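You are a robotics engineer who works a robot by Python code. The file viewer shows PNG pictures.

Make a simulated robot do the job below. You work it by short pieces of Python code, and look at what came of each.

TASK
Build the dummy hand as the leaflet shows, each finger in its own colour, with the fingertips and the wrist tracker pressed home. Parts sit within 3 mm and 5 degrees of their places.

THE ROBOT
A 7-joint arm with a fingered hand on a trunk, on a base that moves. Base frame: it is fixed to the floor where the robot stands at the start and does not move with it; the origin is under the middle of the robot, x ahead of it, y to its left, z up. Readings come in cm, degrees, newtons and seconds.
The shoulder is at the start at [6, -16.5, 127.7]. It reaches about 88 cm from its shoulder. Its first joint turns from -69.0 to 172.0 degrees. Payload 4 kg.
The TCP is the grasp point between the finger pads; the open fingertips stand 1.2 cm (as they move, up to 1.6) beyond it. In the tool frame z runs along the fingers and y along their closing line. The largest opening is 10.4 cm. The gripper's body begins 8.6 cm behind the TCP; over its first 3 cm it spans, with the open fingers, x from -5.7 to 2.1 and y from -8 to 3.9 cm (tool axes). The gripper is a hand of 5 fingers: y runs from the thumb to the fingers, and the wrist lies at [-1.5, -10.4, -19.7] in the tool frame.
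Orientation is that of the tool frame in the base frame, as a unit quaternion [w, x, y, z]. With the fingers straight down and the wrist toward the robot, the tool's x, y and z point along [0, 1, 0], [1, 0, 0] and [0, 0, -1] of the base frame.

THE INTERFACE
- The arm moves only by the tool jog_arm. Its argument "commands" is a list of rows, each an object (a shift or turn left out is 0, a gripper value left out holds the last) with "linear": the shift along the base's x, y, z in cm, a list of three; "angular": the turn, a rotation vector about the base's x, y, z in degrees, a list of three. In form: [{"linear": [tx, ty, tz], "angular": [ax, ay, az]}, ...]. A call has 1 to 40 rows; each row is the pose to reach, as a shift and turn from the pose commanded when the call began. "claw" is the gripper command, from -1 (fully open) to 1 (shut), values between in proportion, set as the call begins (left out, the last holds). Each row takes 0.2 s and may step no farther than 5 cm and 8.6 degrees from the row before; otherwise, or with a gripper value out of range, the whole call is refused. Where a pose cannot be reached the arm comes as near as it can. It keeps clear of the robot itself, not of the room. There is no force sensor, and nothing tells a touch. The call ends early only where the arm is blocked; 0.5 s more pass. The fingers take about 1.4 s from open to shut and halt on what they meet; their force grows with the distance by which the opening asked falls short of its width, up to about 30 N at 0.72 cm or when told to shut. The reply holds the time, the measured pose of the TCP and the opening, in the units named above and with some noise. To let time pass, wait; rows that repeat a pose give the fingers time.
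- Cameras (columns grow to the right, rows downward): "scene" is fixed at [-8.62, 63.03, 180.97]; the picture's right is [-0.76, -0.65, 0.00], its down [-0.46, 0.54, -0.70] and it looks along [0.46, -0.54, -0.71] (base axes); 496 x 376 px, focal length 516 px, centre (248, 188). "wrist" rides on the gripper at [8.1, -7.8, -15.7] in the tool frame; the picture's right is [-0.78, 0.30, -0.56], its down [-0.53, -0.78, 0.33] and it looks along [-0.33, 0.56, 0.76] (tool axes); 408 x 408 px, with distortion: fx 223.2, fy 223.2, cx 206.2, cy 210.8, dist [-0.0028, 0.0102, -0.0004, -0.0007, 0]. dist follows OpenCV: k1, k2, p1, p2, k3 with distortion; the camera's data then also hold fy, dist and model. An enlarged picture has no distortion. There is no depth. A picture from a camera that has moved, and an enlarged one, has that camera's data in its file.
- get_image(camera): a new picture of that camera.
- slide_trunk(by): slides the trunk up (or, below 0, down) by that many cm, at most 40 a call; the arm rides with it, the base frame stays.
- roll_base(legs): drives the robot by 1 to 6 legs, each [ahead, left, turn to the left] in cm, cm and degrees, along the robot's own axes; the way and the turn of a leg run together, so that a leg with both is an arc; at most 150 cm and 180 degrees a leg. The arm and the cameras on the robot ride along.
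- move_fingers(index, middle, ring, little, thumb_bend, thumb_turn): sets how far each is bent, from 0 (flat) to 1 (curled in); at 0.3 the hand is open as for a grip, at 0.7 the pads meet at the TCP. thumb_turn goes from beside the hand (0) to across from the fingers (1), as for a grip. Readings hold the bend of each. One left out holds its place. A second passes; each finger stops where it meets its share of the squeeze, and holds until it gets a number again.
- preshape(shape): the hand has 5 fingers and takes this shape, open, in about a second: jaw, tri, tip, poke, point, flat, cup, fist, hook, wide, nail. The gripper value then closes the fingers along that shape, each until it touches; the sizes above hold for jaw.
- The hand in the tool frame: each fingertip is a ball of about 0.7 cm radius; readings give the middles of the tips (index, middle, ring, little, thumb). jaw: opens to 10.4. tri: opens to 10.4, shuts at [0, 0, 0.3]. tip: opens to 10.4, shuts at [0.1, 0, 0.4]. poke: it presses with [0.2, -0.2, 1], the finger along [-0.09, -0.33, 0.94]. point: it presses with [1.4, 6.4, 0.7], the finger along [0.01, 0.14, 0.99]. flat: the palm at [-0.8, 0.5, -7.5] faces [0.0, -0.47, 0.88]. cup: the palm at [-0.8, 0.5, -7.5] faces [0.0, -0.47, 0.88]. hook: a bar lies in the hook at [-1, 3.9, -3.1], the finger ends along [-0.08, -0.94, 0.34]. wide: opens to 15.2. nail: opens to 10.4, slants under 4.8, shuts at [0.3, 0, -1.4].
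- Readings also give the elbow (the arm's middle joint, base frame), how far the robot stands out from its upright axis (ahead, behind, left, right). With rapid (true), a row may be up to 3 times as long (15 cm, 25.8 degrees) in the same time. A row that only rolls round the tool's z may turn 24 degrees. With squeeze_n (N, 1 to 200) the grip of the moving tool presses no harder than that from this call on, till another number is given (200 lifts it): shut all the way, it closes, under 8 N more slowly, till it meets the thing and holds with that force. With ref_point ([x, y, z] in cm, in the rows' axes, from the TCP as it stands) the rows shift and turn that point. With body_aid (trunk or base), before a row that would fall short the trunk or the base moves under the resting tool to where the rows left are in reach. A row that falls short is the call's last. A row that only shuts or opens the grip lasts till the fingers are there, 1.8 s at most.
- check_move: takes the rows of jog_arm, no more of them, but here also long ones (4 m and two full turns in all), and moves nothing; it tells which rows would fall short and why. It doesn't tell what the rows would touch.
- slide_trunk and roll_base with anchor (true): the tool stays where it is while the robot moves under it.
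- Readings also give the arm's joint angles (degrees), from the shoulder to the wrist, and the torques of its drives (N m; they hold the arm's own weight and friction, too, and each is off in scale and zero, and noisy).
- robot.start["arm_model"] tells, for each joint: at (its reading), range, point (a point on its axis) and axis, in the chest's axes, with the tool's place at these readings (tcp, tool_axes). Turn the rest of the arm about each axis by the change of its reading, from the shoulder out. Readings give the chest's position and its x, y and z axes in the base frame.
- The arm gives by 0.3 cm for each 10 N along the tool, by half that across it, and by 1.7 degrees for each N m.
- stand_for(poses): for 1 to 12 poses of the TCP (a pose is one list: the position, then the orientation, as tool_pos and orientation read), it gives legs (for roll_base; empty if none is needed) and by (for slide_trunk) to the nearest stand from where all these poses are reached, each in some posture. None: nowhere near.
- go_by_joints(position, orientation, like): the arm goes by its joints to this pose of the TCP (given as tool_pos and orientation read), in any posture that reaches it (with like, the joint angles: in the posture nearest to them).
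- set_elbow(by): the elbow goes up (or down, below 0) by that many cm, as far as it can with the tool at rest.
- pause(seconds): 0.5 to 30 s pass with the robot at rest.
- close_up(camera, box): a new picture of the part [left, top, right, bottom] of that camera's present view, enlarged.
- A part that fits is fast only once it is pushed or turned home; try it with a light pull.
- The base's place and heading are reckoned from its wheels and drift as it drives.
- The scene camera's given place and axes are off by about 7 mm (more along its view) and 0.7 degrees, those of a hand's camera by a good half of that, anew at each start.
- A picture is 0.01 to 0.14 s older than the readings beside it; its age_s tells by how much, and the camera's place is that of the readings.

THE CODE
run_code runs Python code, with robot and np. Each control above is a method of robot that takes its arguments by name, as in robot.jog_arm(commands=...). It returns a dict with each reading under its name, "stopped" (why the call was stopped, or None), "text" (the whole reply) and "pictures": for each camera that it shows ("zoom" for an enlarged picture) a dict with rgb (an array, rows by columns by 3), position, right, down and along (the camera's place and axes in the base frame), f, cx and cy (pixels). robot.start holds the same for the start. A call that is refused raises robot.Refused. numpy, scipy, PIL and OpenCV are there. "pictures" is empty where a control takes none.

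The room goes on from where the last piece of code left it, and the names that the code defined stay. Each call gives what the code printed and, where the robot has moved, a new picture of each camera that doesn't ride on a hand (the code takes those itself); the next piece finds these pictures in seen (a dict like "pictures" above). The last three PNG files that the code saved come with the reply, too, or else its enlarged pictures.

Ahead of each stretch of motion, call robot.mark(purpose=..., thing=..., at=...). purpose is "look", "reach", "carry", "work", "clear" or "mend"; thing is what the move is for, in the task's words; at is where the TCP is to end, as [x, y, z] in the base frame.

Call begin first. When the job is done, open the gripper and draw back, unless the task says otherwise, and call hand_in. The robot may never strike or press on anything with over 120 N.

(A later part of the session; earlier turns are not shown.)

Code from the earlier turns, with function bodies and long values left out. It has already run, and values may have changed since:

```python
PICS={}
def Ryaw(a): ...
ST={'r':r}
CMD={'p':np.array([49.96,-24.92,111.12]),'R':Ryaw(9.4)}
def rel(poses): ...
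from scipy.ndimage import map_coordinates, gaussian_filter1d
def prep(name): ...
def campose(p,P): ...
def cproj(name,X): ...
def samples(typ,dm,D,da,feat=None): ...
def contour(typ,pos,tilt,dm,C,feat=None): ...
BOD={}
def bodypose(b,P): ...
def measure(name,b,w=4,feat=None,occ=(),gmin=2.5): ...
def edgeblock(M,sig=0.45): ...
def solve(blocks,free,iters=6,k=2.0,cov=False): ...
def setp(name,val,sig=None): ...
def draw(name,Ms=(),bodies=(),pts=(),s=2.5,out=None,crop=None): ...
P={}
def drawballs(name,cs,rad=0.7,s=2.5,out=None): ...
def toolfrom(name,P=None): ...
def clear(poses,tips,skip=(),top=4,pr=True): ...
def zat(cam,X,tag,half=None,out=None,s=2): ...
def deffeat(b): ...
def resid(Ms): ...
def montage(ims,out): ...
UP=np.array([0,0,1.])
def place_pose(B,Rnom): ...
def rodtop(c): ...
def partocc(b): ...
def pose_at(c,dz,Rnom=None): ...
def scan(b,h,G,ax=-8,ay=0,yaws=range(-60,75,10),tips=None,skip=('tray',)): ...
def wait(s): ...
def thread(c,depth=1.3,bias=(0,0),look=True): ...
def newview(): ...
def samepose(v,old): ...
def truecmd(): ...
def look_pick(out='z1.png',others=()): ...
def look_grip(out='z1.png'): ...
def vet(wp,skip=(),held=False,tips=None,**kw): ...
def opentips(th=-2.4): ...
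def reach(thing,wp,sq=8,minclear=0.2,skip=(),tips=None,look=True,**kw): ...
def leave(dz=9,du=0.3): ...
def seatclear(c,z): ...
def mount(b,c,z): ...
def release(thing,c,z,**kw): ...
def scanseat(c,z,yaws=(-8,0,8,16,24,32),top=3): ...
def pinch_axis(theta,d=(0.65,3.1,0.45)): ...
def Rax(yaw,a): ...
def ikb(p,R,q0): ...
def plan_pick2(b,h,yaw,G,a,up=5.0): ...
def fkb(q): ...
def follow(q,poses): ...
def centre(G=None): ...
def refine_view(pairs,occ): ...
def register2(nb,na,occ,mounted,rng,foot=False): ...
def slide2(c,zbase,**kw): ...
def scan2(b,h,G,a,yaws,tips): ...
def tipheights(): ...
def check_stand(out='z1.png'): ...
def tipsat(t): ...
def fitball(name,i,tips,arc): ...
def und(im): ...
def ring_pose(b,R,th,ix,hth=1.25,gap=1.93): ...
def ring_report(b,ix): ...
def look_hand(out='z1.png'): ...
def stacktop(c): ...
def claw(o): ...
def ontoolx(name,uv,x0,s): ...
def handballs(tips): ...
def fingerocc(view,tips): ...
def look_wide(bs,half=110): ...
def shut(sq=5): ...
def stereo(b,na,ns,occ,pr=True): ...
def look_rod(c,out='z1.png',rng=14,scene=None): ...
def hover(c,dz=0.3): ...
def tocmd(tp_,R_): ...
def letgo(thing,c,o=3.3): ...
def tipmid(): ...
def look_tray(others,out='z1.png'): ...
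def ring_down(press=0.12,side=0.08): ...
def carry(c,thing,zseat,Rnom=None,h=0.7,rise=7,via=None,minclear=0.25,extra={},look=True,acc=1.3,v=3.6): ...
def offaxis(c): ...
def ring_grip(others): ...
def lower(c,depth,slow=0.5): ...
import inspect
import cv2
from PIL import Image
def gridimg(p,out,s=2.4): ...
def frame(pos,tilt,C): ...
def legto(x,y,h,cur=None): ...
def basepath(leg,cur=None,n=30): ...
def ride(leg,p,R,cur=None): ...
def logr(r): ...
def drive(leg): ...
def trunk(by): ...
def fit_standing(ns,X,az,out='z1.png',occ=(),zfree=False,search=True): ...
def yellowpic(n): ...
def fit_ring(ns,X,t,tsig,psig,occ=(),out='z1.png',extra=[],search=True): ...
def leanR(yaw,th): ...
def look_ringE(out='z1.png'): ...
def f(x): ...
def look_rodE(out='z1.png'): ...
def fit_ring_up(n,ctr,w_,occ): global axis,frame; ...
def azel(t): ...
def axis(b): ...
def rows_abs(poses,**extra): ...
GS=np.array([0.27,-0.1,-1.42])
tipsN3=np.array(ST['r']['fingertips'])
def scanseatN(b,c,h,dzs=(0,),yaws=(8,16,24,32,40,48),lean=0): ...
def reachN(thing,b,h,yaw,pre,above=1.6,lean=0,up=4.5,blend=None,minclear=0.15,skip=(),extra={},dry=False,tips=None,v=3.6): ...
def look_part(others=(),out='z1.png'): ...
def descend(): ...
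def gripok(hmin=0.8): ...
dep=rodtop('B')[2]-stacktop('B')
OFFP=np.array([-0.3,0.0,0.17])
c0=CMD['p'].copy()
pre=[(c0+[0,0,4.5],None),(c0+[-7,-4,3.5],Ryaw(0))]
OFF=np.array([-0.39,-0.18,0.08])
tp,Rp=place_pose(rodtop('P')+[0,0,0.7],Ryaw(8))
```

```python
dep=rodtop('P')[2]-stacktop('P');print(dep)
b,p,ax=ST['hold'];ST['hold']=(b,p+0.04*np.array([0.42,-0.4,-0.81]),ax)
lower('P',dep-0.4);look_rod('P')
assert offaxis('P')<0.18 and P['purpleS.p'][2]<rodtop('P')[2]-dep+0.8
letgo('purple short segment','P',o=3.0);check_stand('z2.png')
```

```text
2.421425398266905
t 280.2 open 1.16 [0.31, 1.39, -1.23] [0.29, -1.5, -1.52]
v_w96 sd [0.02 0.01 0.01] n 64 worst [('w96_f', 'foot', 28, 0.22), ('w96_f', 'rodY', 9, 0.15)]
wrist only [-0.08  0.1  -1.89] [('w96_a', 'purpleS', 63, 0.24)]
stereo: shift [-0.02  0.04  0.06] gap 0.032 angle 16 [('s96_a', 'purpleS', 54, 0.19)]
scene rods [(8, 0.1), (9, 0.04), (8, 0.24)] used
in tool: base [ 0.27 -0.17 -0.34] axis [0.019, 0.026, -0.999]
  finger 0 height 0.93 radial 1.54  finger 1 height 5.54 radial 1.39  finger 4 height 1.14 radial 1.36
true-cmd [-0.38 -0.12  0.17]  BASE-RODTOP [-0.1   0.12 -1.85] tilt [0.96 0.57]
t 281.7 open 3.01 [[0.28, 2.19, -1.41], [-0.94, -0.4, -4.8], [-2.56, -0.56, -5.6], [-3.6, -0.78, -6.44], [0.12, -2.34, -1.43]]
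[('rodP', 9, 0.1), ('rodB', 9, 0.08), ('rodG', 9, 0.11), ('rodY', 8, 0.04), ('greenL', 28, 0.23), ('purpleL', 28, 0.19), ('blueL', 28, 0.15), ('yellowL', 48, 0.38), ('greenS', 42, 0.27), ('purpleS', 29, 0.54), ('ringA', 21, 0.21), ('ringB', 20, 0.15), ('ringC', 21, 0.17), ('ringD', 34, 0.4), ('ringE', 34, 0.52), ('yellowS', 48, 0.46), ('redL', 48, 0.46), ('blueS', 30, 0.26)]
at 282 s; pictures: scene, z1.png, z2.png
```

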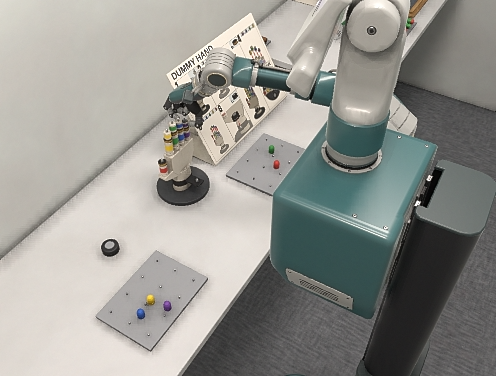

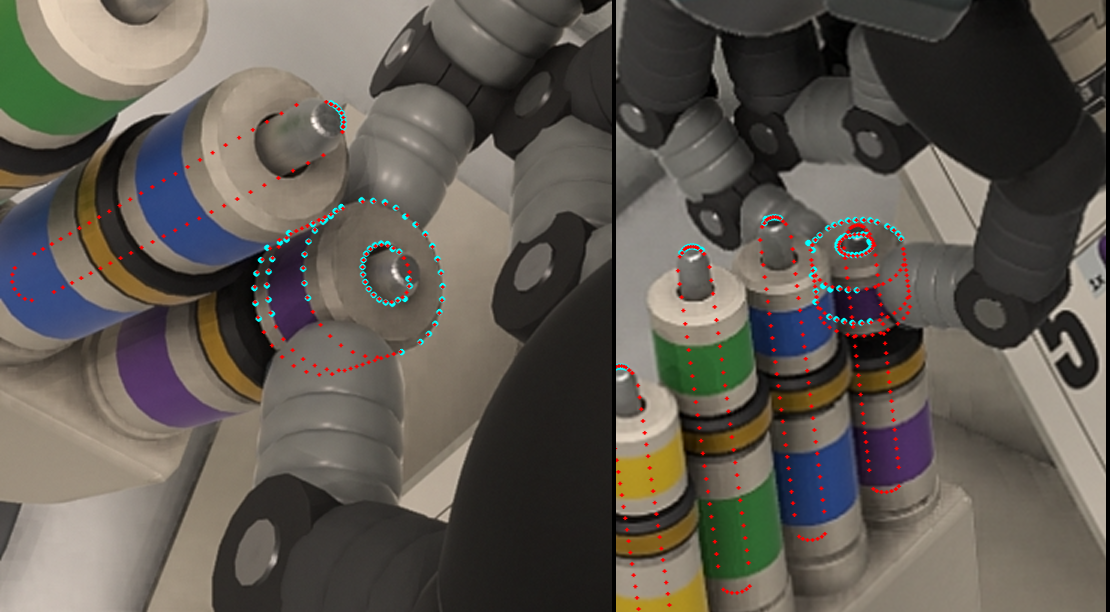

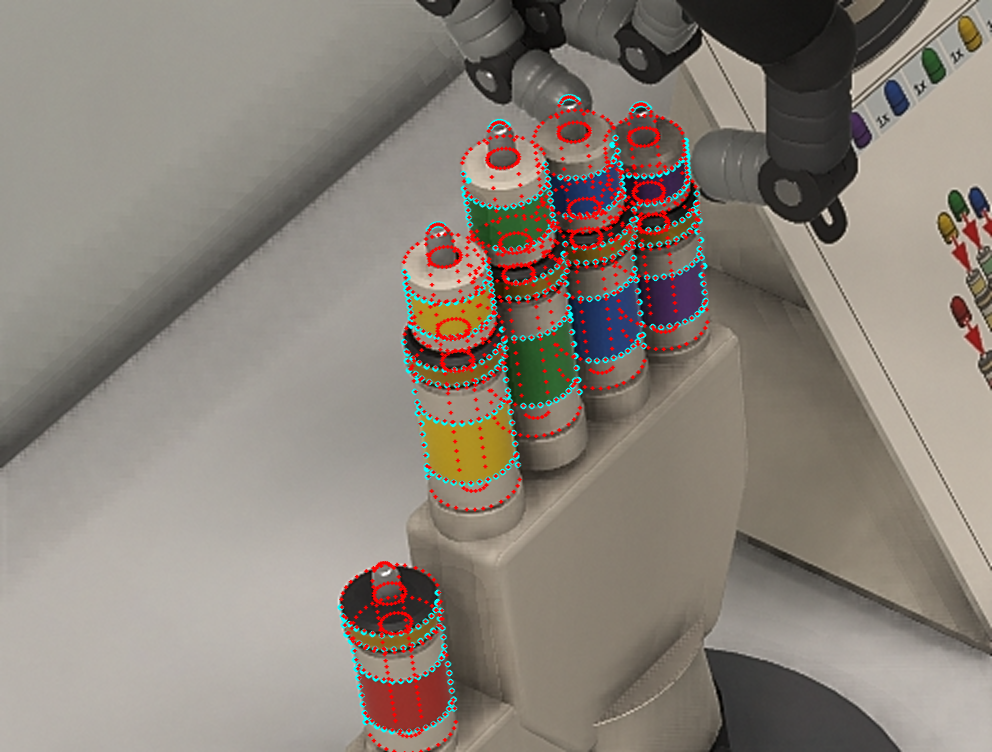

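```python
n='w74_t';C=campose(prep(n),P)[1];pos=bodypose('redT',P)[0]
e=np.cross(UP,C-pos);e/=np.linalg.norm(e)
# resample the picture on the upright plane through the tip's axis
img=PICS[n]['rgb'].astype(float);out=[]
for b in ('redT','greenT'):
    pos=bodypose(b,P)[0];e=np.cross(UP,C-pos);e/=np.linalg.norm(e)
    hs=np.arange(3.3,-0.8,-0.00625);rs=np.arange(-1.5,1.5,0.00625)
    G_=pos+rs[None,:,None]*e+hs[:,None,None]*UP;u=cproj(n,G_.reshape(-1,3))
    im=np.dstack([map_coordinates(img[...,k],[u[:,1]-0.5,u[:,0]-0.5],order=3,mode='nearest').reshape(len(hs),len(rs)) for k in range(3)]).clip(0,255).astype('uint8').copy()
    for h in np.arange(0,3.1,0.5):
        y=int((3.3-h)/0.00625);cv2.line(im,(0,y),(60,y),(255,255,0),1);cv2.putText(im,str(h),(2,y-3),0,0.45,(255,255,0),1)
    for r_ in (-0.87,-0.5,0,0.5,0.87):
        x=int((r_+1.5)/0.00625);cv2.line(im,(x,0),(x,60),(255,255,0),1)
    out.append(im)
Image.fromarray(np.hstack(out)).save('z1.png');d=C-pos;print(np.degrees(np.arcsin(d[2]/np.linalg.norm(d))))
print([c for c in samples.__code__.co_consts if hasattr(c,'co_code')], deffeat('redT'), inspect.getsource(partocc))
X_,T_,lab=contour('tip',np.zeros(3),[0,0],P[BOD['redT']['dims']],np.array([10,0,15.]))
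print(np.c_[np.hypot(X_[:,0],X_[:,1]),X_[:,2]].round(2).tolist(),list(lab))
```

```text
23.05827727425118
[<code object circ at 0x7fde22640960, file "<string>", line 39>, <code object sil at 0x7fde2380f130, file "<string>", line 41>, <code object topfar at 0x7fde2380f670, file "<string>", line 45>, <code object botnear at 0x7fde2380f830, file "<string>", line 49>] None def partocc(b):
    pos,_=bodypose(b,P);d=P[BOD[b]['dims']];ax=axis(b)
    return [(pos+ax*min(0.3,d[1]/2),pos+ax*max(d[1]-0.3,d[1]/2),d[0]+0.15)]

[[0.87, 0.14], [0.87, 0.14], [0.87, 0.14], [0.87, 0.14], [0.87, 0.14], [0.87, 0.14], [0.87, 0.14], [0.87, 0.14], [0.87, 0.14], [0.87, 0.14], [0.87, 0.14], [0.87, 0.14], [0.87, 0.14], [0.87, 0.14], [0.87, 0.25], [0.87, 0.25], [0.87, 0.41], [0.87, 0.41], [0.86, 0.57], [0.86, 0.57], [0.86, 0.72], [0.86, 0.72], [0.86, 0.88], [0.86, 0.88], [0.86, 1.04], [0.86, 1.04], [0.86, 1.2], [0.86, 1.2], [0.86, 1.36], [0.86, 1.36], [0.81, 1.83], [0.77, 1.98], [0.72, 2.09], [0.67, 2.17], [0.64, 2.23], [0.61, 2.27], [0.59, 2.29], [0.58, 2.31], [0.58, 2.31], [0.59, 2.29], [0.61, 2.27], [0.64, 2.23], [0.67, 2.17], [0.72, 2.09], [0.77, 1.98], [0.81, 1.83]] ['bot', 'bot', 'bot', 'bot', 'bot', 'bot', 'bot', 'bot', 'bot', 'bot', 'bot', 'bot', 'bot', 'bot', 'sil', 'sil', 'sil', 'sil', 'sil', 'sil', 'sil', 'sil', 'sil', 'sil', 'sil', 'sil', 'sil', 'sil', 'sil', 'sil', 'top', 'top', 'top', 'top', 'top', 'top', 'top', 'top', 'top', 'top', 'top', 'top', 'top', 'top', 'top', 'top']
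at 282 s; pictures: z1.png
```

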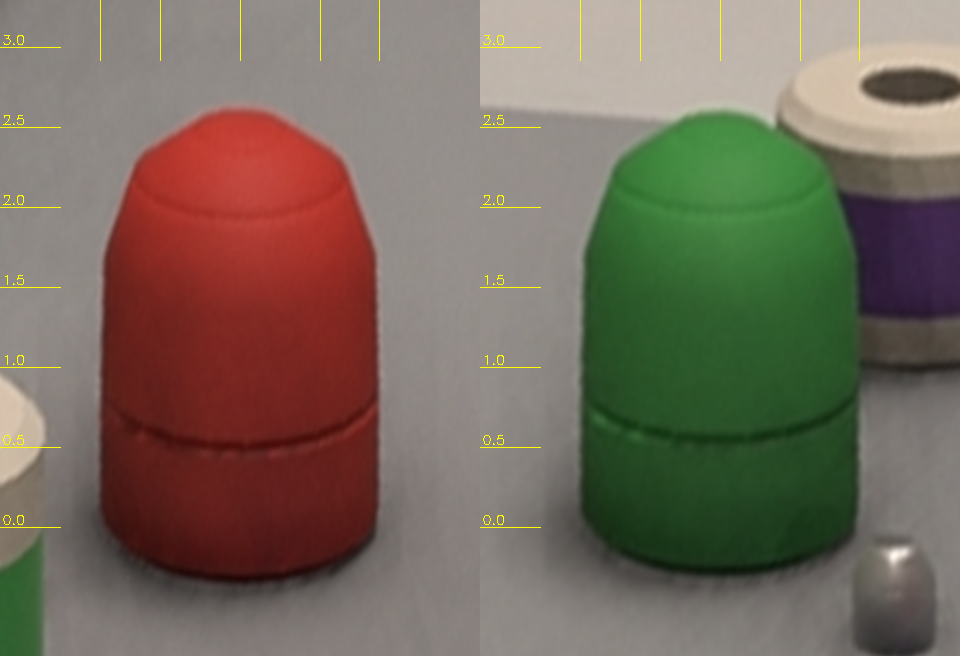

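```python
contour0=contour if 'contour0' not in globals() else contour0
def contour(typ,pos,tilt,dm,C,feat=None):
    if typ!='tip2': return contour0(typ,pos,tilt,dm,C,feat)
    R_,H,r1,h1,r2,h2,c=dm;a,e1,e2,D,da=frame(pos,tilt,C)
    prof=np.array([(R_-c,0),(R_,c),(r1,h1),(r2,h2),(0.28,H-0.05),(0.01,H)])
    def sup(al):
        k=np.argmax(prof@[np.cos(al),np.sin(al)]);return prof[k]
    S=[];amax=np.arctan2(D,max(da-h2,0.5))*0.999;amin=-np.arctan2(D,max(da,0.5))*0.999
    a0=np.arctan2(R_-r1,h1-c);a1=np.arctan2(r1-r2,h2-h1)
    def ang(lo,hi,k):   # even steps round the arc
        el=np.tan(hi);return np.arctan(np.sin(np.arcsin(np.tan(lo)/el)+(np.pi/2-np.arcsin(np.tan(lo)/el))*k)*el)
    for k in np.linspace(0.15,0.92,7): al=ang(0,amin,k);S.append((*sup(al),al,'bot'))
    for k in np.linspace(0.05,0.95,8): S.append((R_+(r1-R_)*k,c+(h1-c)*k,a0,'sil'))
    for k in (0.2,0.5,0.8): S.append((r1+(r2-r1)*k,h1+(h2-h1)*k,a1,'top'))
    for k in np.linspace(0.1,0.92,6): al=ang(a1,amax,k);S.append((*sup(al),al,'top'))
    X=[];T=[];lab=[]
    for r_,z,al,l in S:
        if feat is not None and l not in feat: continue
        cs=np.clip((r_-np.tan(al)*(da-z))/D,-1,1);sn=np.sqrt(1-cs*cs)
        for sg in (1,-1):
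            e=cs*e1+sg*sn*e2;x=pos+r_*e+z*a;nn=np.cos(al)*e+np.sin(al)*a;t=np.cross(nn,C-x)
            X.append(x);T.append(t/np.linalg.norm(t));lab.append(l)
    return np.array(X),np.array(T),np.array(lab)
print(BOD['redT'],BOD['purpleT'])
TIPS=['redT','yellowT','greenT','blueT','purpleT']
setp('tip2.d',[0.865,2.55,0.845,1.65,0.655,2.2,0.1],[0.03,0.03,0.03,0.08,0.05,0.05,0.05])
for b in TIPS: BOD[b]['typ']='tip2';BOD[b]['dims']='tip2.d'
pairs=[('w74_t','redT'),('w74_t','greenT'),('w79_w','yellowT'),('w79_w','blueT'),('w80_w','yellowT'),('w80_w','blueT'),('w93_w','greenT'),('s_trayR','redT'),('s_trayR','greenT')]
p0={b:P[b+'.p'].copy() for b in TIPS}
for w in (3,2):
    Ms=[measure(n,b,w=w) for n,b in pairs];sd=solve([edgeblock(M) for M in Ms],['tip2.d']+[b+'.p' for b in TIPS[:4]],iters=3)
print(P['tip2.d'].round(3),resid(Ms),[(b,(P[b+'.p']-p0[b]).round(2)) for b in TIPS])
montage([draw('w74_t',Ms[:2],s=1.5),draw('w93_w',[Ms[6]],s=1.5)],'z1.png')
```

```text
{'typ': 'tip', 'dims': 'tip.d', 'z': 'zt'} {'typ': 'tip', 'dims': 'tip.d', 'z': 'zt'}
[0.87 2.54 0.86 1.68 0.67 2.21 0.13] [('w74_t', 'redT', 48, 0.12), ('w74_t', 'greenT', 48, 0.11), ('w79_w', 'yellowT', 48, 0.09), ('w79_w', 'blueT', 48, 0.09), ('w80_w', 'yellowT', 48, 0.09), ('w80_w', 'blueT', 48, 0.09), ('w93_w', 'greenT', 48, 0.18), ('s_trayR', 'redT', 44, 0.1), ('s_trayR', 'greenT', 48, 0.14)] [('redT', array([ 0.01, -0.02,  0.  ])), ('yellowT', array([0.01, 0.  , 0.  ])), ('greenT', array([ 0.01, -0.03,  0.  ])), ('blueT', array([0.  , 0.01, 0.  ])), ('purpleT', array([0., 0., 0.]))]
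at 282 s; pictures: z1.png
```

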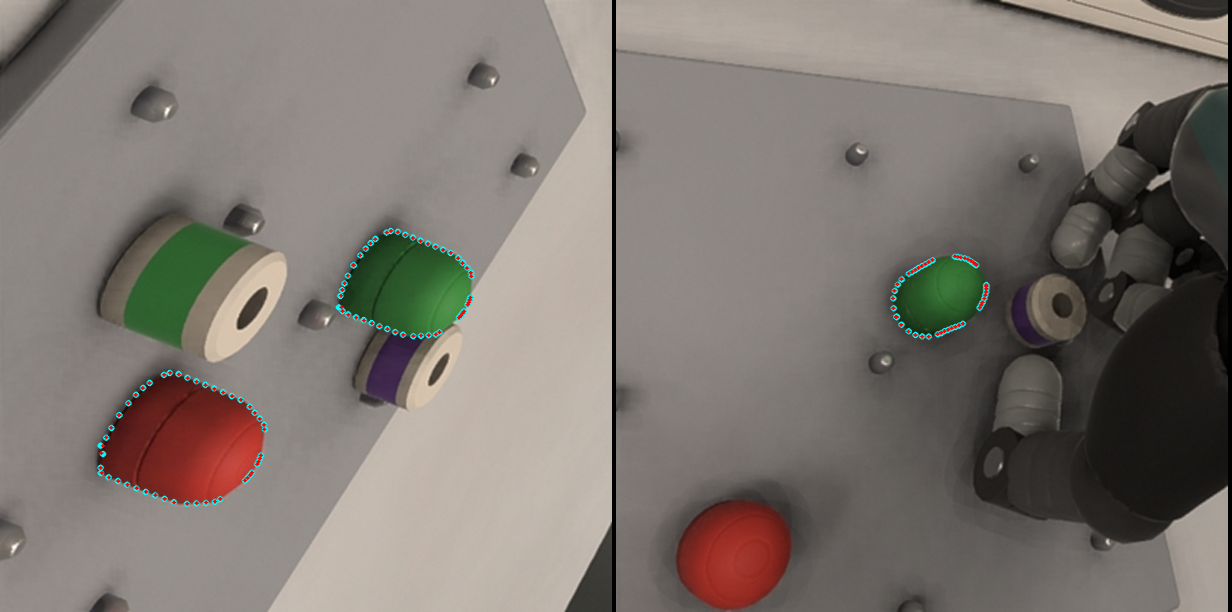

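```python
_c2=contour
def contour(typ,pos,tilt,dm,C,feat=None):
    return _c2('tip2' if typ=='tip' and len(dm)==7 else typ,pos,tilt,dm,C,feat)
for b in TIPS: BOD[b]['typ']='tip'
setp('tip2.d',P['tip2.d'].copy(),0.01)
old=ST['view'];v=newview();samepose(v,old)
a,Rt=toolfrom(v+'_full',P);K=a+Rt@np.array([-0.95,0.2,-3.2])
n1=zat('wrist',K,'k',half=34);n2=zat('scene',K,'k',half=16)
cs=[a+Rt@np.array(t) for t in [(-1,2.8,-3.3),(-0.95,0.2,-3.2),ST['r']['fingertips'][1]]]
drawballs(n1,cs,0.88,s=2,out='z1.png');drawballs(n2,cs,0.88,s=2,out='z2.png')
```

```text
at 282 s; pictures: z1.png, z2.png
```

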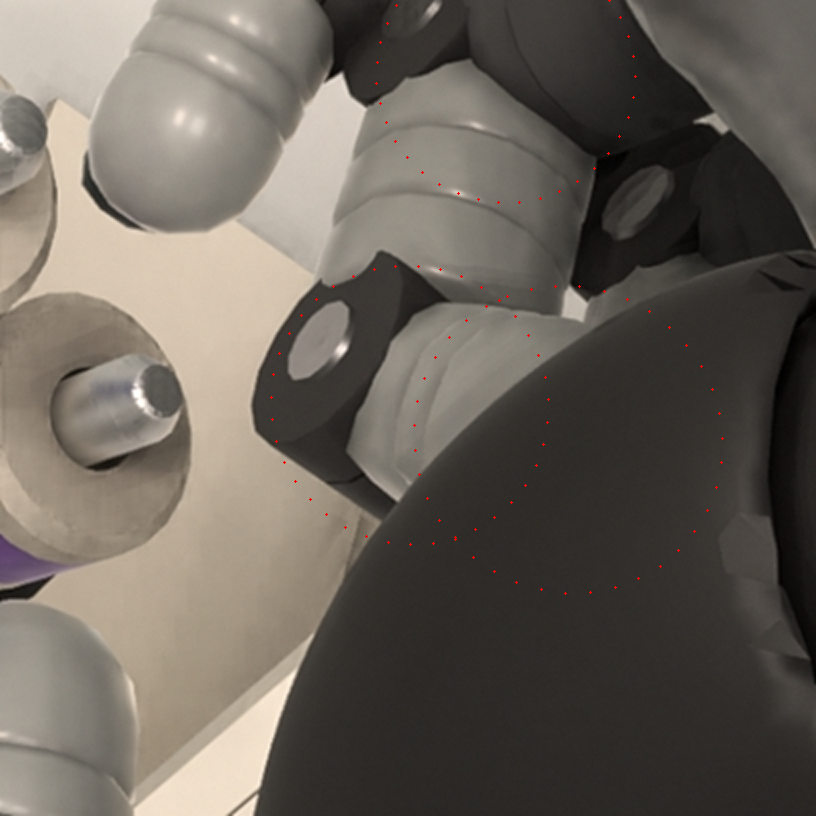

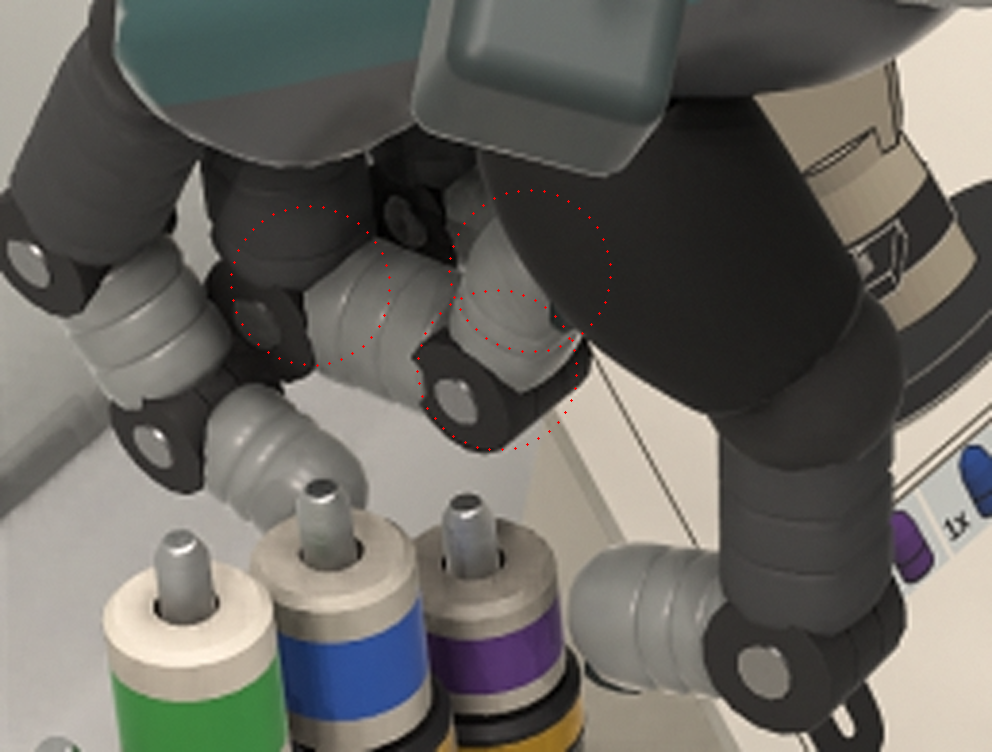

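```python
def scanN(b,h,yaws,lean=0):
    X=bodypose(b,P)[0]+[0,0,h]
    for y in yaws:
        R=leanR(y,lean);L=clear([(X-R@GS+[0,0,dz],R) for dz in (0,1,2.5)],tipsN3,skip=(b,'tray'),pr=False);print(y,L[:3])
scanN('yellowT',1.42,range(-30,75,10))
scanseatN('yellowT','Y',1.42,dzs=(-0.3,),yaws=(0,8,16,24))
```

```text
-30 [('peg', (1.28, 'thumb')), ('blueT', (1.29, 'thumb')), ('purpleT', (1.35, 'thumb'))]
-20 [('purpleT', (0.73, 'thumb')), ('peg', (0.85, 'thumb')), ('blueT', (1.74, 'thumb'))]
-10 [('purpleT', (0.05, 'thumb')), ('peg', (0.68, 'thumb')), ('blueT', (2.13, 'thumb'))]
0 [('purpleT', (-0.65, 'thumb')), ('peg', (0.76, 'thumb')), ('blueT', (2.51, 'thumb'))]
10 [('purpleT', (-1.34, 'thumb')), ('peg', (1.12, 'thumb')), ('blueT', (2.86, 'thumb'))]
20 [('purpleT', (-1.42, 'thumb')), ('peg', (1.12, 'index')), ('blueT', (2.92, 'index'))]
30 [('purpleT', (-0.79, 'thumb')), ('peg', (0.91, 'index')), ('blueT', (2.54, 'index'))]
40 [('purpleT', (-0.08, 'thumb')), ('peg', (0.72, 'index')), ('blueT', (2.14, 'index'))]
50 [('peg', (0.56, 'index')), ('purpleT', (0.6, 'thumb')), ('blueT', (1.69, 'index'))]
60 [('peg', (0.46, 'index')), ('blueT', (1.15, 'index')), ('purpleT', (1.22, 'thumb'))]
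70 [('peg', (0.41, 'index')), ('blueT', (0.55, 'index')), ('purpleT', (1.76, 'thumb'))]
-0.3 0 [('rodG', (0.36, 'middle')), ('rodY', (0.38, 'thumb'))] open [('rodG', (0.36, 'middle')), ('greenS', (0.85, 'middle'))]
-0.3 8 [('rodY', (0.38, 'thumb')), ('rodG', (0.4, 'middle'))] open [('rodG', (0.4, 'middle')), ('greenS', (0.86, 'middle'))]
-0.3 16 [('rodY', (0.38, 'thumb')), ('yellowS', (0.46, 'thumb'))] open [('rodG', (0.48, 'middle')), ('greenS', (0.88, 'middle'))]
-0.3 24 [('rodY', (0.38, 'thumb')), ('yellowS', (0.46, 'thumb'))] open [('rodG', (0.58, 'middle')), ('greenS', (0.91, 'middle'))]
at 282 s; pictures: none, as the robot has not moved
```

```python
OFFP=np.array([-0.15,-0.31,0.14]);c0=CMD['p'].copy();OFF=np.array([-0.39,-0.18,0.08])
pre=[(c0+[0,0,4.5],None),(c0+[-8,3,4],Ryaw(0))]
robot.mark(purpose='clear',thing='purple short segment',at=[float(x) for x in pre[0][0]])
reachN('yellow fingertip','yellowT',1.45,-27,pre,above=0,up=6,skip=('tray','yellowT'),blend=[2.2,4,3.5])
OFF=OFFP.copy();look_part([]);tipheights()
```

```text
clear [('purpleS', (0.63, 'thumb')), ('rodP', (0.66, 'middle')), ('peg', (1.06, 'thumb')), ('purpleT', (1.16, 'thumb')), ('rodB', (1.22, 'index'))]
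19 every row is in reach
t 286.5 rows 19 pos [50.59, 27.03, 77.05] err [-0.43  0.13  0.06] rerr [ 0.02 -0.26 -0.07] q [21.4, 4.4, -65.2, 89.2, -15.8, -100.5, 97.1] trunk [-77.1, 13.9] 
   tips [[0.28, 2.19, -1.41], [-0.9, -0.47, -4.62], [-2.52, -0.72, -5.47], [-3.61, -0.78, -6.16], [0.12, -2.34, -1.43]] [0.7, 0.93, 0.95, 0.96, 0.5, 1.0]
[('yellowT', 48, 0.09)]
to go [ 0.06 -0.02  0.02] in tool [ 0.28 -0.04 -1.44] true-cmd [-0.21 -0.29  0.12]
tip centres over tray [1.42, 4.63, 1.44]
at 287 s; pictures: scene, z1.png
```

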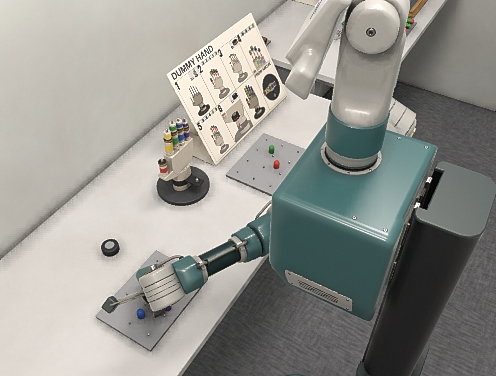

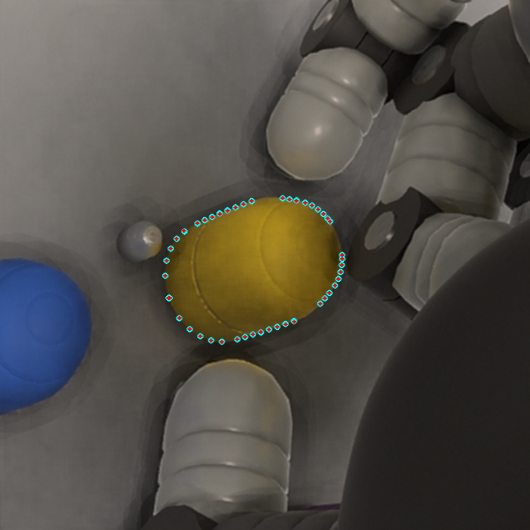

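```python
shut(6);look_grip('z1.png')
```

```text
t 287.8 open 1.33 [[0.34, 1.19, -1.39], [-0.9, -0.45, -5.05], [-2.5, -0.79, -5.76], [-3.6, -0.83, -6.41], [0.22, -1.66, -1.45]] None
yellowT [50.8  26.96 77.17] tilt [0.32 0.61] sd [0.01 0.03 0.06] [0.26 0.76] [('w99_a', 'yellowT', 36, 0.11)]
moved [-0.1   0.08  0.07]
in tool: base [ 0.31 -0.17 -0.06] axis [0.014, 0.001, -1.0]
  finger 0 height 1.33 radial 1.36  finger 1 height 4.97 radial 1.31  finger 4 height 1.39 radial 1.49
at 288 s; pictures: scene, z1.png
```

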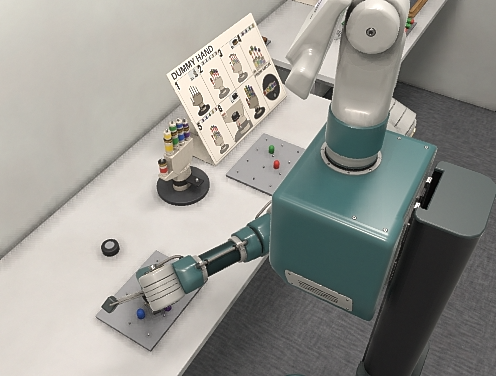

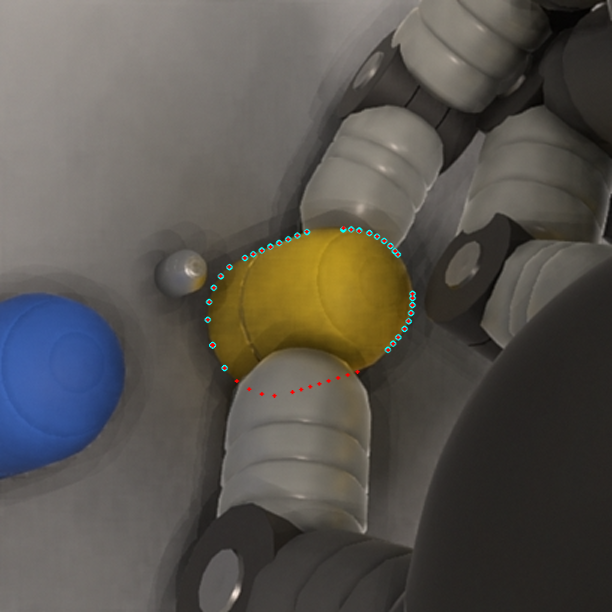

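```python
gripok();OFF=np.array([-0.39,-0.2,0.08])
carry('Y','yellow fingertip',stacktop('Y'),Rnom=Ryaw(12),h=0.6,rise=6,acc=1.0)
```

```text
tool tilt [-0.08  0.79 -0.  ]
clear [('purpleT', (1.1, 'thumb')), ('peg', (1.17, 'index')), ('blueT', (1.4, 'thumb')), ('greenS', (1.53, 'thumb')), ('rodY', (1.53, 'index'))]
part clear [('peg', 0.24), ('rodY', 0.25), ('greenS', 0.74)]
19 every row is in reach
at seat:clear [('rodY', (0.51, 'index')), ('rodG', (0.57, 'middle')), ('yellowS', (0.71, 'thumb')), ('greenS', (0.88, 'thumb')), ('ringC', (2.23, 'thumb'))]
t 292.7 rows 19 pos [71.9, -1.62, 100.09] err [-0.31  0.08  0.05] rerr [ 0.48 -0.52 -0.15] q [37.7, 51.0, -32.4, 103.2, 44.6, -73.7, 30.1] trunk [-77.1, 13.9] 
   tips [[0.3, 1.28, -1.31], [-0.89, -0.33, -5.76], [-2.53, -0.44, -6.63], [-3.73, -0.54, -7.02], [0.35, -1.45, -1.55]] [0.74, 1.0, 1.0, 1.0, 0.5, 1.0]
v_w100 sd [0.04 0.03 0.03] n 28 worst [('w100_f', 'foot', 28, 0.06)]
wrist only [0.03 0.08 0.42] [('w100_a', 'yellowT', 36, 0.13)]
stereo: shift [ 0.05 -0.05 -0.11] gap 0.026 angle 16 [('s100_a', 'yellowT', 37, 0.22)]
scene rods [(9, 0.25), (9, 0.03)] used
in tool: base [ 0.28 -0.12  0.14] axis [0.02, 0.021, -1.0]
  finger 0 height 1.48 radial 1.37  finger 1 height 5.87 radial 1.32  finger 4 height 1.66 radial 1.36
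true-cmd [-0.38 -0.14  0.03]  BASE-RODTOP [0.07 0.05 0.35] tilt [0.42 0.1 ]
at 293 s; pictures: scene, z1.png
```

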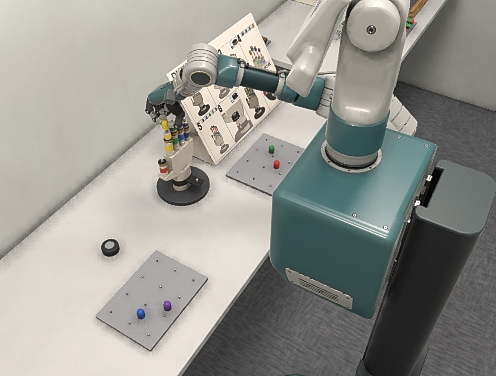

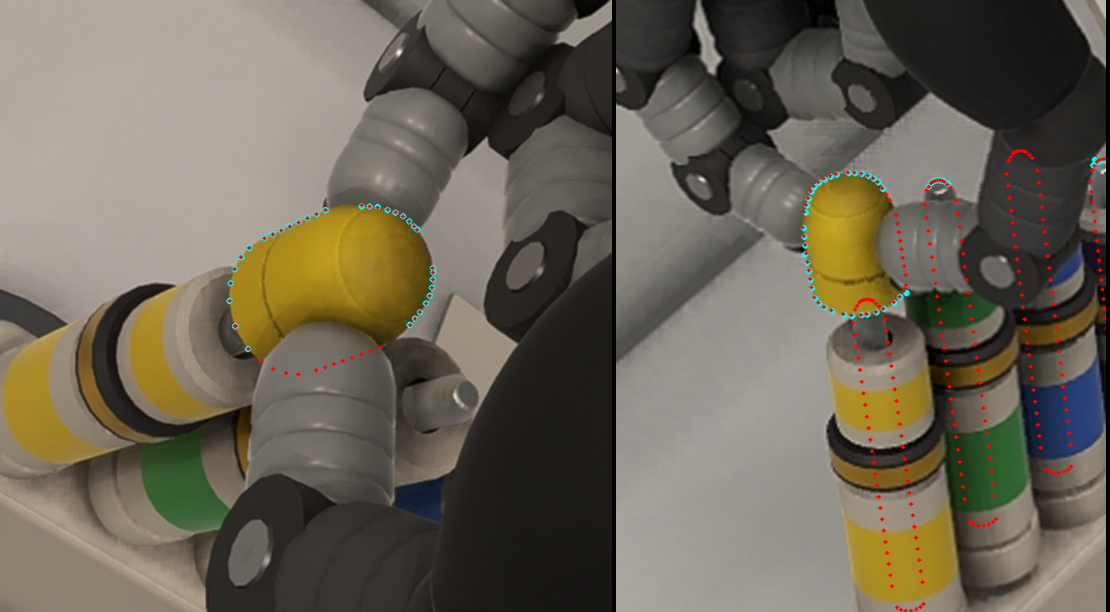

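```python
b,p,ax=ST['hold'];ST['hold']=(b,p+0.05*np.array([0.42,-0.4,-0.81]),ax)
dep=rodtop('Y')[2]-stacktop('Y');print(dep)
print(ST['r']['joint torques'])
lower('Y',dep-0.05);print(ST['r']['joint torques'],ST['r']['tool_pos'],CMD['p']);look_rod('Y')
```

```text
0.8089349878151069
[12.06, 7.68, 5.86, 3.9, -0.2, 0.58, -0.06]
t 294.3 open 1.16 [0.34, 1.23, -1.41] [0.35, -1.45, -1.55]
[8.87, 6.45, 3.35, 2.26, 0.12, -0.14, -0.23] [71.84, -1.51, 99.22] [72.08 -1.69 98.88]
v_w101 sd [0.04 0.03 0.03] n 27 worst [('w101_f', 'foot', 27, 0.09)]
wrist only [ 0.01  0.02 -0.29] [('w101_a', 'yellowT', 33, 0.13)]
stereo: shift [-0.01 -0.01 -0.01] gap 0.022 angle 16 [('s101_a', 'yellowT', 35, 0.17)]
scene rods [(1, 0.09)] used
in tool: base [ 0.32 -0.11  0.03] axis [-0.016, 0.023, -1.0]
  finger 0 height 1.47 radial 1.31  finger 1 height 5.8 radial 1.17  finger 4 height 1.55 radial 1.38
true-cmd [-0.32 -0.22  0.43]  BASE-RODTOP [ 0.    0.02 -0.3 ] tilt [ 0.75 -1.93]
at 294 s; pictures: scene, z1.png
```

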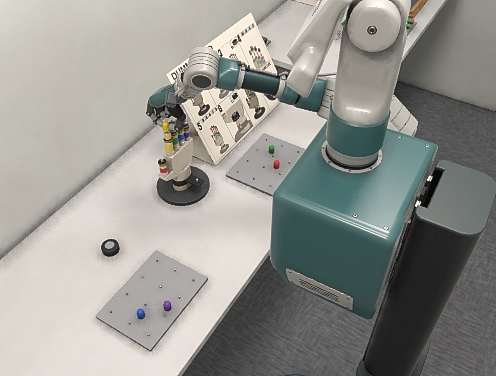

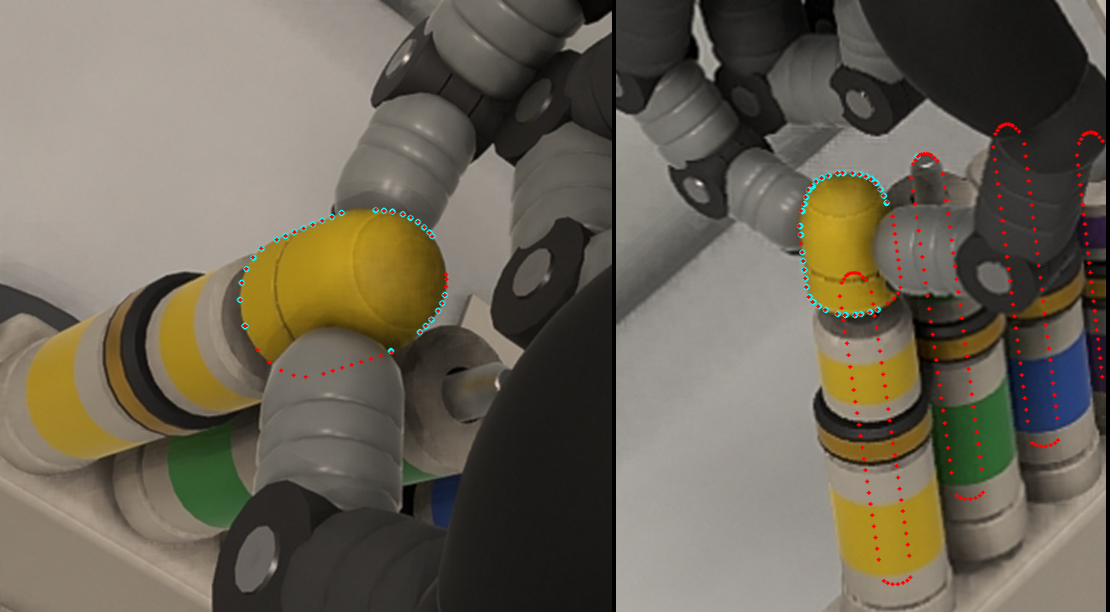

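```python
robot.mark(purpose='work',thing='yellow fingertip',at=[float(x) for x in pose_at('Y',-dep,ST['Rnom'])[0]+OFF])
c0=CMD['p'].copy();cY=c0.copy()
r=robot.jog_arm(commands=rel([(c0+[0,0,-z],CMD['R']) for z in (0.0,0.0,0.15,0.35,0.55,0.75)]),squeeze_n=18);logr(r)
if r['stopped'] is None: CMD['p']=c0+[0,0,-0.75]
def look_press(c,out='z1.png'):
    global OFF
    keep=OFF.copy();OFF=np.array([OFF[0],OFF[1],ST['r']['tool_pos'][2]-CMD['p'][2]+0.05]);look_rod(c,out=out);OFF=keep
    print('GAP over the seat %.2f'%(P[ST['hold'][0]+'.p'][2]-stacktop(c)),'torques',ST['r']['joint torques'])
look_press('Y')
```

```text
time: 295.8
tool_pos: [71.87, -1.57, 98.68]
orientation: [-0.002, 0.631, 0.776, 0.013]
opening: 1.17
shape: nail
bend: [0.74, 1.0, 1.0, 1.0, 0.5, 1.0]
fingertips: [[0.34, 1.23, -1.41], [-0.9, -0.24, -5.91], [-2.47, -0.47, -6.53], [-3.73, -0.54, -7.02], [0.27, -1.5, -1.58]]
joint angles: [36.0, 50.9, -32.5, 102.6, 43.6, -71.5, 30.1]
joint torques: [7.72, 6.49, 2.55, 1.89, 0.05, -0.25, -0.21]
elbow: [36.96, -24.68, 110.81]
joints allow a turn about the tool's z of: [70.0, -180.0]
trunk travel left (down, up): [-77.1, 13.9]
robot x, y, heading: [9.76, 13.26, 9.9]
stands out: [64.4, 24.0, 24.0, 50.6]
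chest position: [9.76, 13.2, 127.69]
chest axes: [[0.9851, 0.1722, -0.0014], [-0.1722, 0.9851, 0.0028], [0.0018, -0.0025, 1.0]]
v_w102 sd [0.04 0.03 0.04] n 26 worst [('w102_f', 'foot', 26, 0.08)]
wrist only [-0.01  0.04 -0.78] [('w102_a', 'yellowT', 35, 0.07)]
stereo: shift [ 0.02 -0.03 -0.05] gap 0.021 angle 16 [('s102_a', 'yellowT', 37, 0.17)]
scene rods [] used
in tool: base [ 0.34 -0.1  -0.04] axis [-0.0, 0.019, -1.0]
  finger 0 height 1.4 radial 1.3  finger 1 height 5.87 radial 1.26  finger 4 height 1.51 radial 1.43
true-cmd [-0.32 -0.23  0.6 ]  BASE-RODTOP [ 0.01  0.02 -0.81] tilt [ 0.29 -1.16]
GAP over the seat -0.00 torques [7.72, 6.49, 2.55, 1.89, 0.05, -0.25, -0.21]
at 296 s; pictures: scene, z1.png
```

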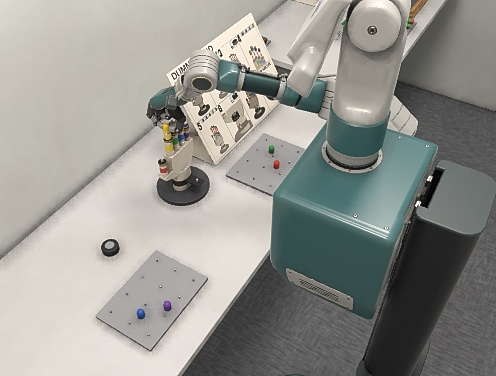

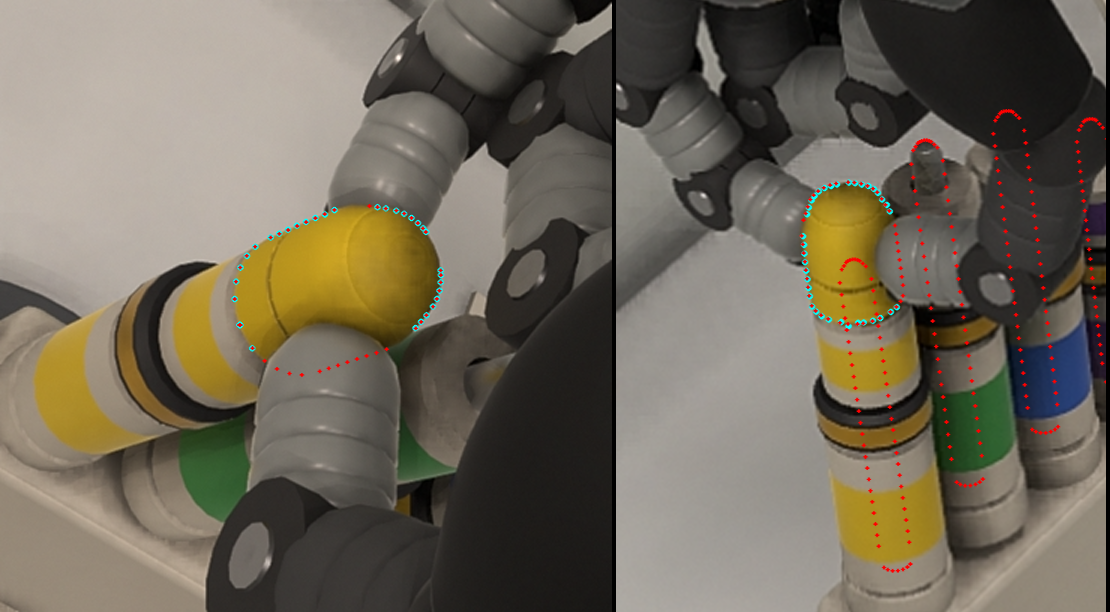

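```python
c0=CMD['p'].copy()
rows_abs([(c0+[0,0,z],CMD['R']) for z in (-0.3,-0.3,0.1,0.5,0.75,0.88)])
look_press('Y')
```

```text
t 297.3 open 1.04 pos [71.81, -1.6, 98.74] [0.26, 1.16, -1.29] [-0.9, -0.24, -5.91] [0.3, -1.4, -1.55]
v_w103 sd [0.04 0.03 0.03] n 27 worst [('w103_f', 'foot', 27, 0.07)]
wrist only [-0.01  0.03 -0.8 ] [('w103_a', 'yellowT', 35, 0.13)]
stereo: shift [ 0.06 -0.05 -0.11] gap 0.027 angle 16 [('s103_a', 'yellowT', 37, 0.28)]
scene rods [] used
in tool: base [ 0.28 -0.07  0.15] axis [0.026, 0.013, -1.0]
  finger 0 height 1.45 radial 1.22  finger 1 height 6.02 radial 1.36  finger 4 height 1.68 radial 1.35
true-cmd [-0.33 -0.21 -0.15]  BASE-RODTOP [ 0.03 -0.01 -0.87] tilt [0.05 0.44]
GAP over the seat -0.06 torques [14.8, 7.5, 6.96, 5.68, -0.02, 0.89, 0.0]
at 297 s; pictures: scene, z1.png
```

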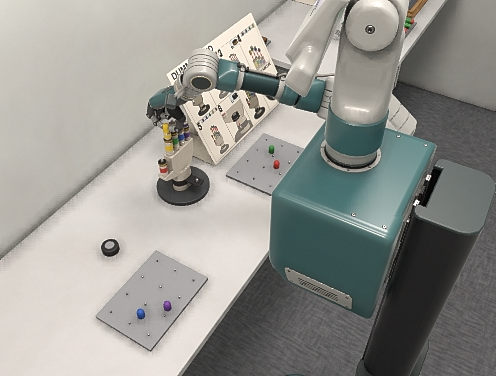

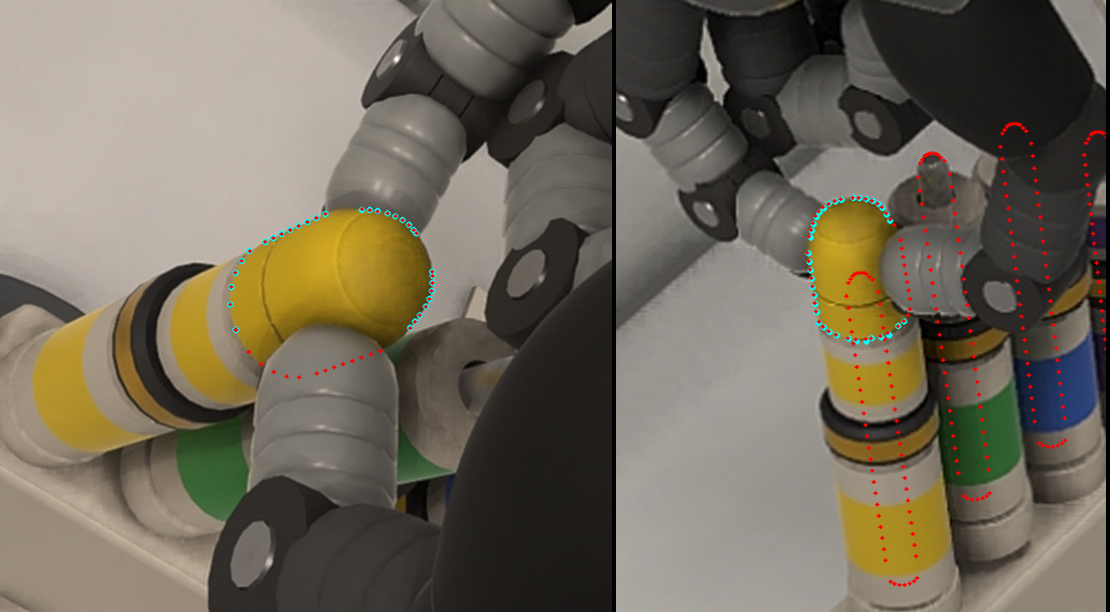

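```python
letgo('yellow fingertip','Y',o=3.0);ST['ztop']=101.4
scanN('greenT',1.42,range(-50,35,10))
scanseatN('greenT','G',1.42,dzs=(-0.15,),yaws=(0,8,16))
check_stand()
```

```text
t 298.8 open 2.98 [[0.24, 2.22, -1.42], [-0.9, -0.39, -4.73], [-2.46, -0.62, -5.69], [-3.62, -0.81, -6.29], [0.14, -2.24, -1.5]]
-50 [('peg', (0.18, 'thumb')), ('redT', (0.48, 'thumb')), ('leaflet', (8.45, 'index'))]
-40 [('peg', (0.17, 'thumb')), ('redT', (0.36, 'thumb')), ('leaflet', (7.9, 'index'))]
-30 [('peg', (0.19, 'thumb')), ('redT', (0.64, 'thumb')), ('leaflet', (7.4, 'index'))]
-20 [('peg', (0.31, 'thumb')), ('redT', (1.2, 'thumb')), ('leaflet', (7.01, 'index'))]
-10 [('peg', (0.51, 'thumb')), ('redT', (1.9, 'thumb')), ('leaflet', (6.73, 'index'))]
0 [('peg', (0.76, 'thumb')), ('redT', (2.66, 'thumb')), ('leaflet', (6.59, 'index'))]
10 [('peg', (1.04, 'thumb')), ('redT', (3.44, 'thumb')), ('leaflet', (6.58, 'index'))]
20 [('peg', (0.89, 'index')), ('redT', (4.17, 'thumb')), ('leaflet', (6.71, 'index'))]
30 [('peg', (0.82, 'index')), ('redT', (4.72, 'thumb')), ('leaflet', (6.96, 'index'))]
-0.15 0 [('rodG', (0.43, 'thumb')), ('greenS', (0.61, 'thumb'))] open [('greenS', (1.12, 'thumb')), ('rodG', (1.24, 'thumb'))]
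-0.15 8 [('rodG', (0.43, 'thumb')), ('greenS', (0.61, 'thumb'))] open [('greenS', (1.12, 'thumb')), ('rodG', (1.24, 'thumb'))]
-0.15 16 [('rodG', (0.43, 'thumb')), ('greenS', (0.61, 'thumb'))] open [('greenS', (1.12, 'thumb')), ('rodG', (1.24, 'thumb'))]
[('rodG', 7, 0.08), ('greenL', 28, 0.43), ('purpleL', 28, 0.57), ('blueL', 28, 0.47), ('yellowL', 48, 0.46), ('greenS', 28, 0.32), ('purpleS', 24, 0.55), ('ringA', 14, 1.34), ('ringB', 17, 0.38), ('ringC', 23, 1.08), ('ringD', 34, 0.59), ('ringE', 34, 0.19), ('yellowS', 48, 0.81), ('redL', 48, 0.33), ('blueS', 12, 0.81), ('yellowT', 34, 0.5)]
at 299 s; pictures: scene, z1.png
```

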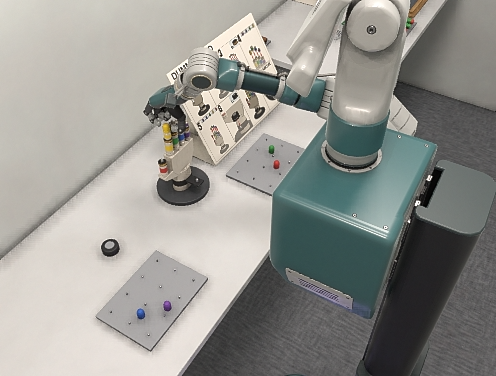

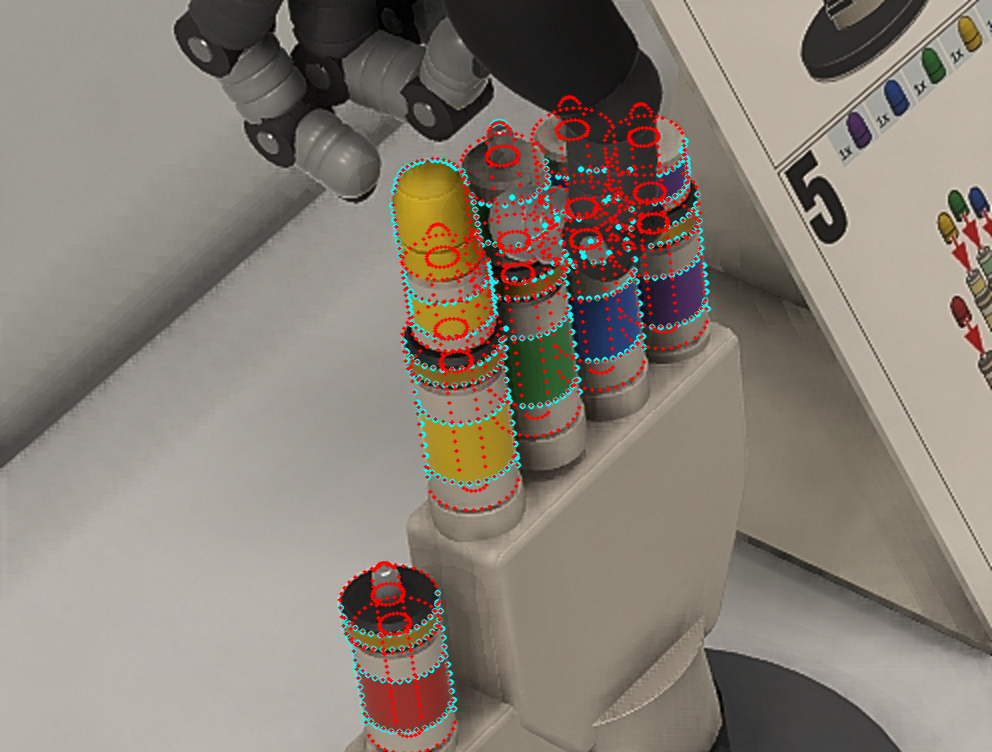

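```python
OFFP=np.array([-0.31,0.03,0.14]);c0=CMD['p'].copy();OFF=np.array([-0.37,-0.2,0.06])
pre=[(c0+[0,0,4.5],None),(c0+[-8,-4,3.5],Ryaw(2))]
robot.mark(purpose='clear',thing='yellow fingertip',at=[float(x) for x in pre[0][0]])
def skipmid(b): return ('tray',b)
reachN('green fingertip','greenT',1.42,-15,pre,above=0,up=6,skip=('tray','greenT','yellowT'),blend=[1.8,4,3.5])
OFF=OFFP.copy();look_part([]);tipheights();check_stand('z2.png')
```

```text
clear [('peg', (0.5, 'thumb')), ('rodG', (1.13, 'middle')), ('greenS', (1.5, 'thumb')), ('rodY', (1.51, 'thumb')), ('yellowS', (1.67, 'thumb'))]
18 every row is in reach
t 302.8 rows 18 pos [61.02, -31.87, 76.9] err [-0.5   0.16 -0.06] rerr [ 0.35 -0.45 -0.11] q [-5.2, 70.9, -27.9, 80.8, 36.7, -25.1, 54.3] trunk [-77.1, 13.9] 
   tips [[0.24, 2.22, -1.42], [-0.9, -0.39, -4.73], [-2.52, -0.59, -5.38], [-3.55, -0.92, -6.27], [0.14, -2.24, -1.5]] [0.7, 0.93, 0.95, 0.96, 0.5, 1.0]
[('greenT', 47, 0.14)]
to go [ 0.18 -0.    0.03] in tool [ 0.32  0.08 -1.44] true-cmd [-0.48  0.04  0.11]
tip centres over tray [1.41, 4.69, 1.46]
[('rodP', 9, 0.1), ('rodB', 7, 0.08), ('rodG', 7, 0.11), ('greenL', 28, 0.43), ('purpleL', 28, 0.48), ('blueL', 28, 0.47), ('yellowL', 48, 0.47), ('greenS', 32, 1.21), ('purpleS', 29, 0.52), ('ringA', 21, 0.79), ('ringB', 21, 0.31), ('ringC', 23, 0.89), ('ringD', 34, 0.51), ('ringE', 34, 0.2), ('yellowS', 48, 0.83), ('redL', 48, 0.33), ('blueS', 30, 1.31), ('yellowT', 34, 0.46)]
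at 303 s; pictures: scene, z1.png, z2.png
```

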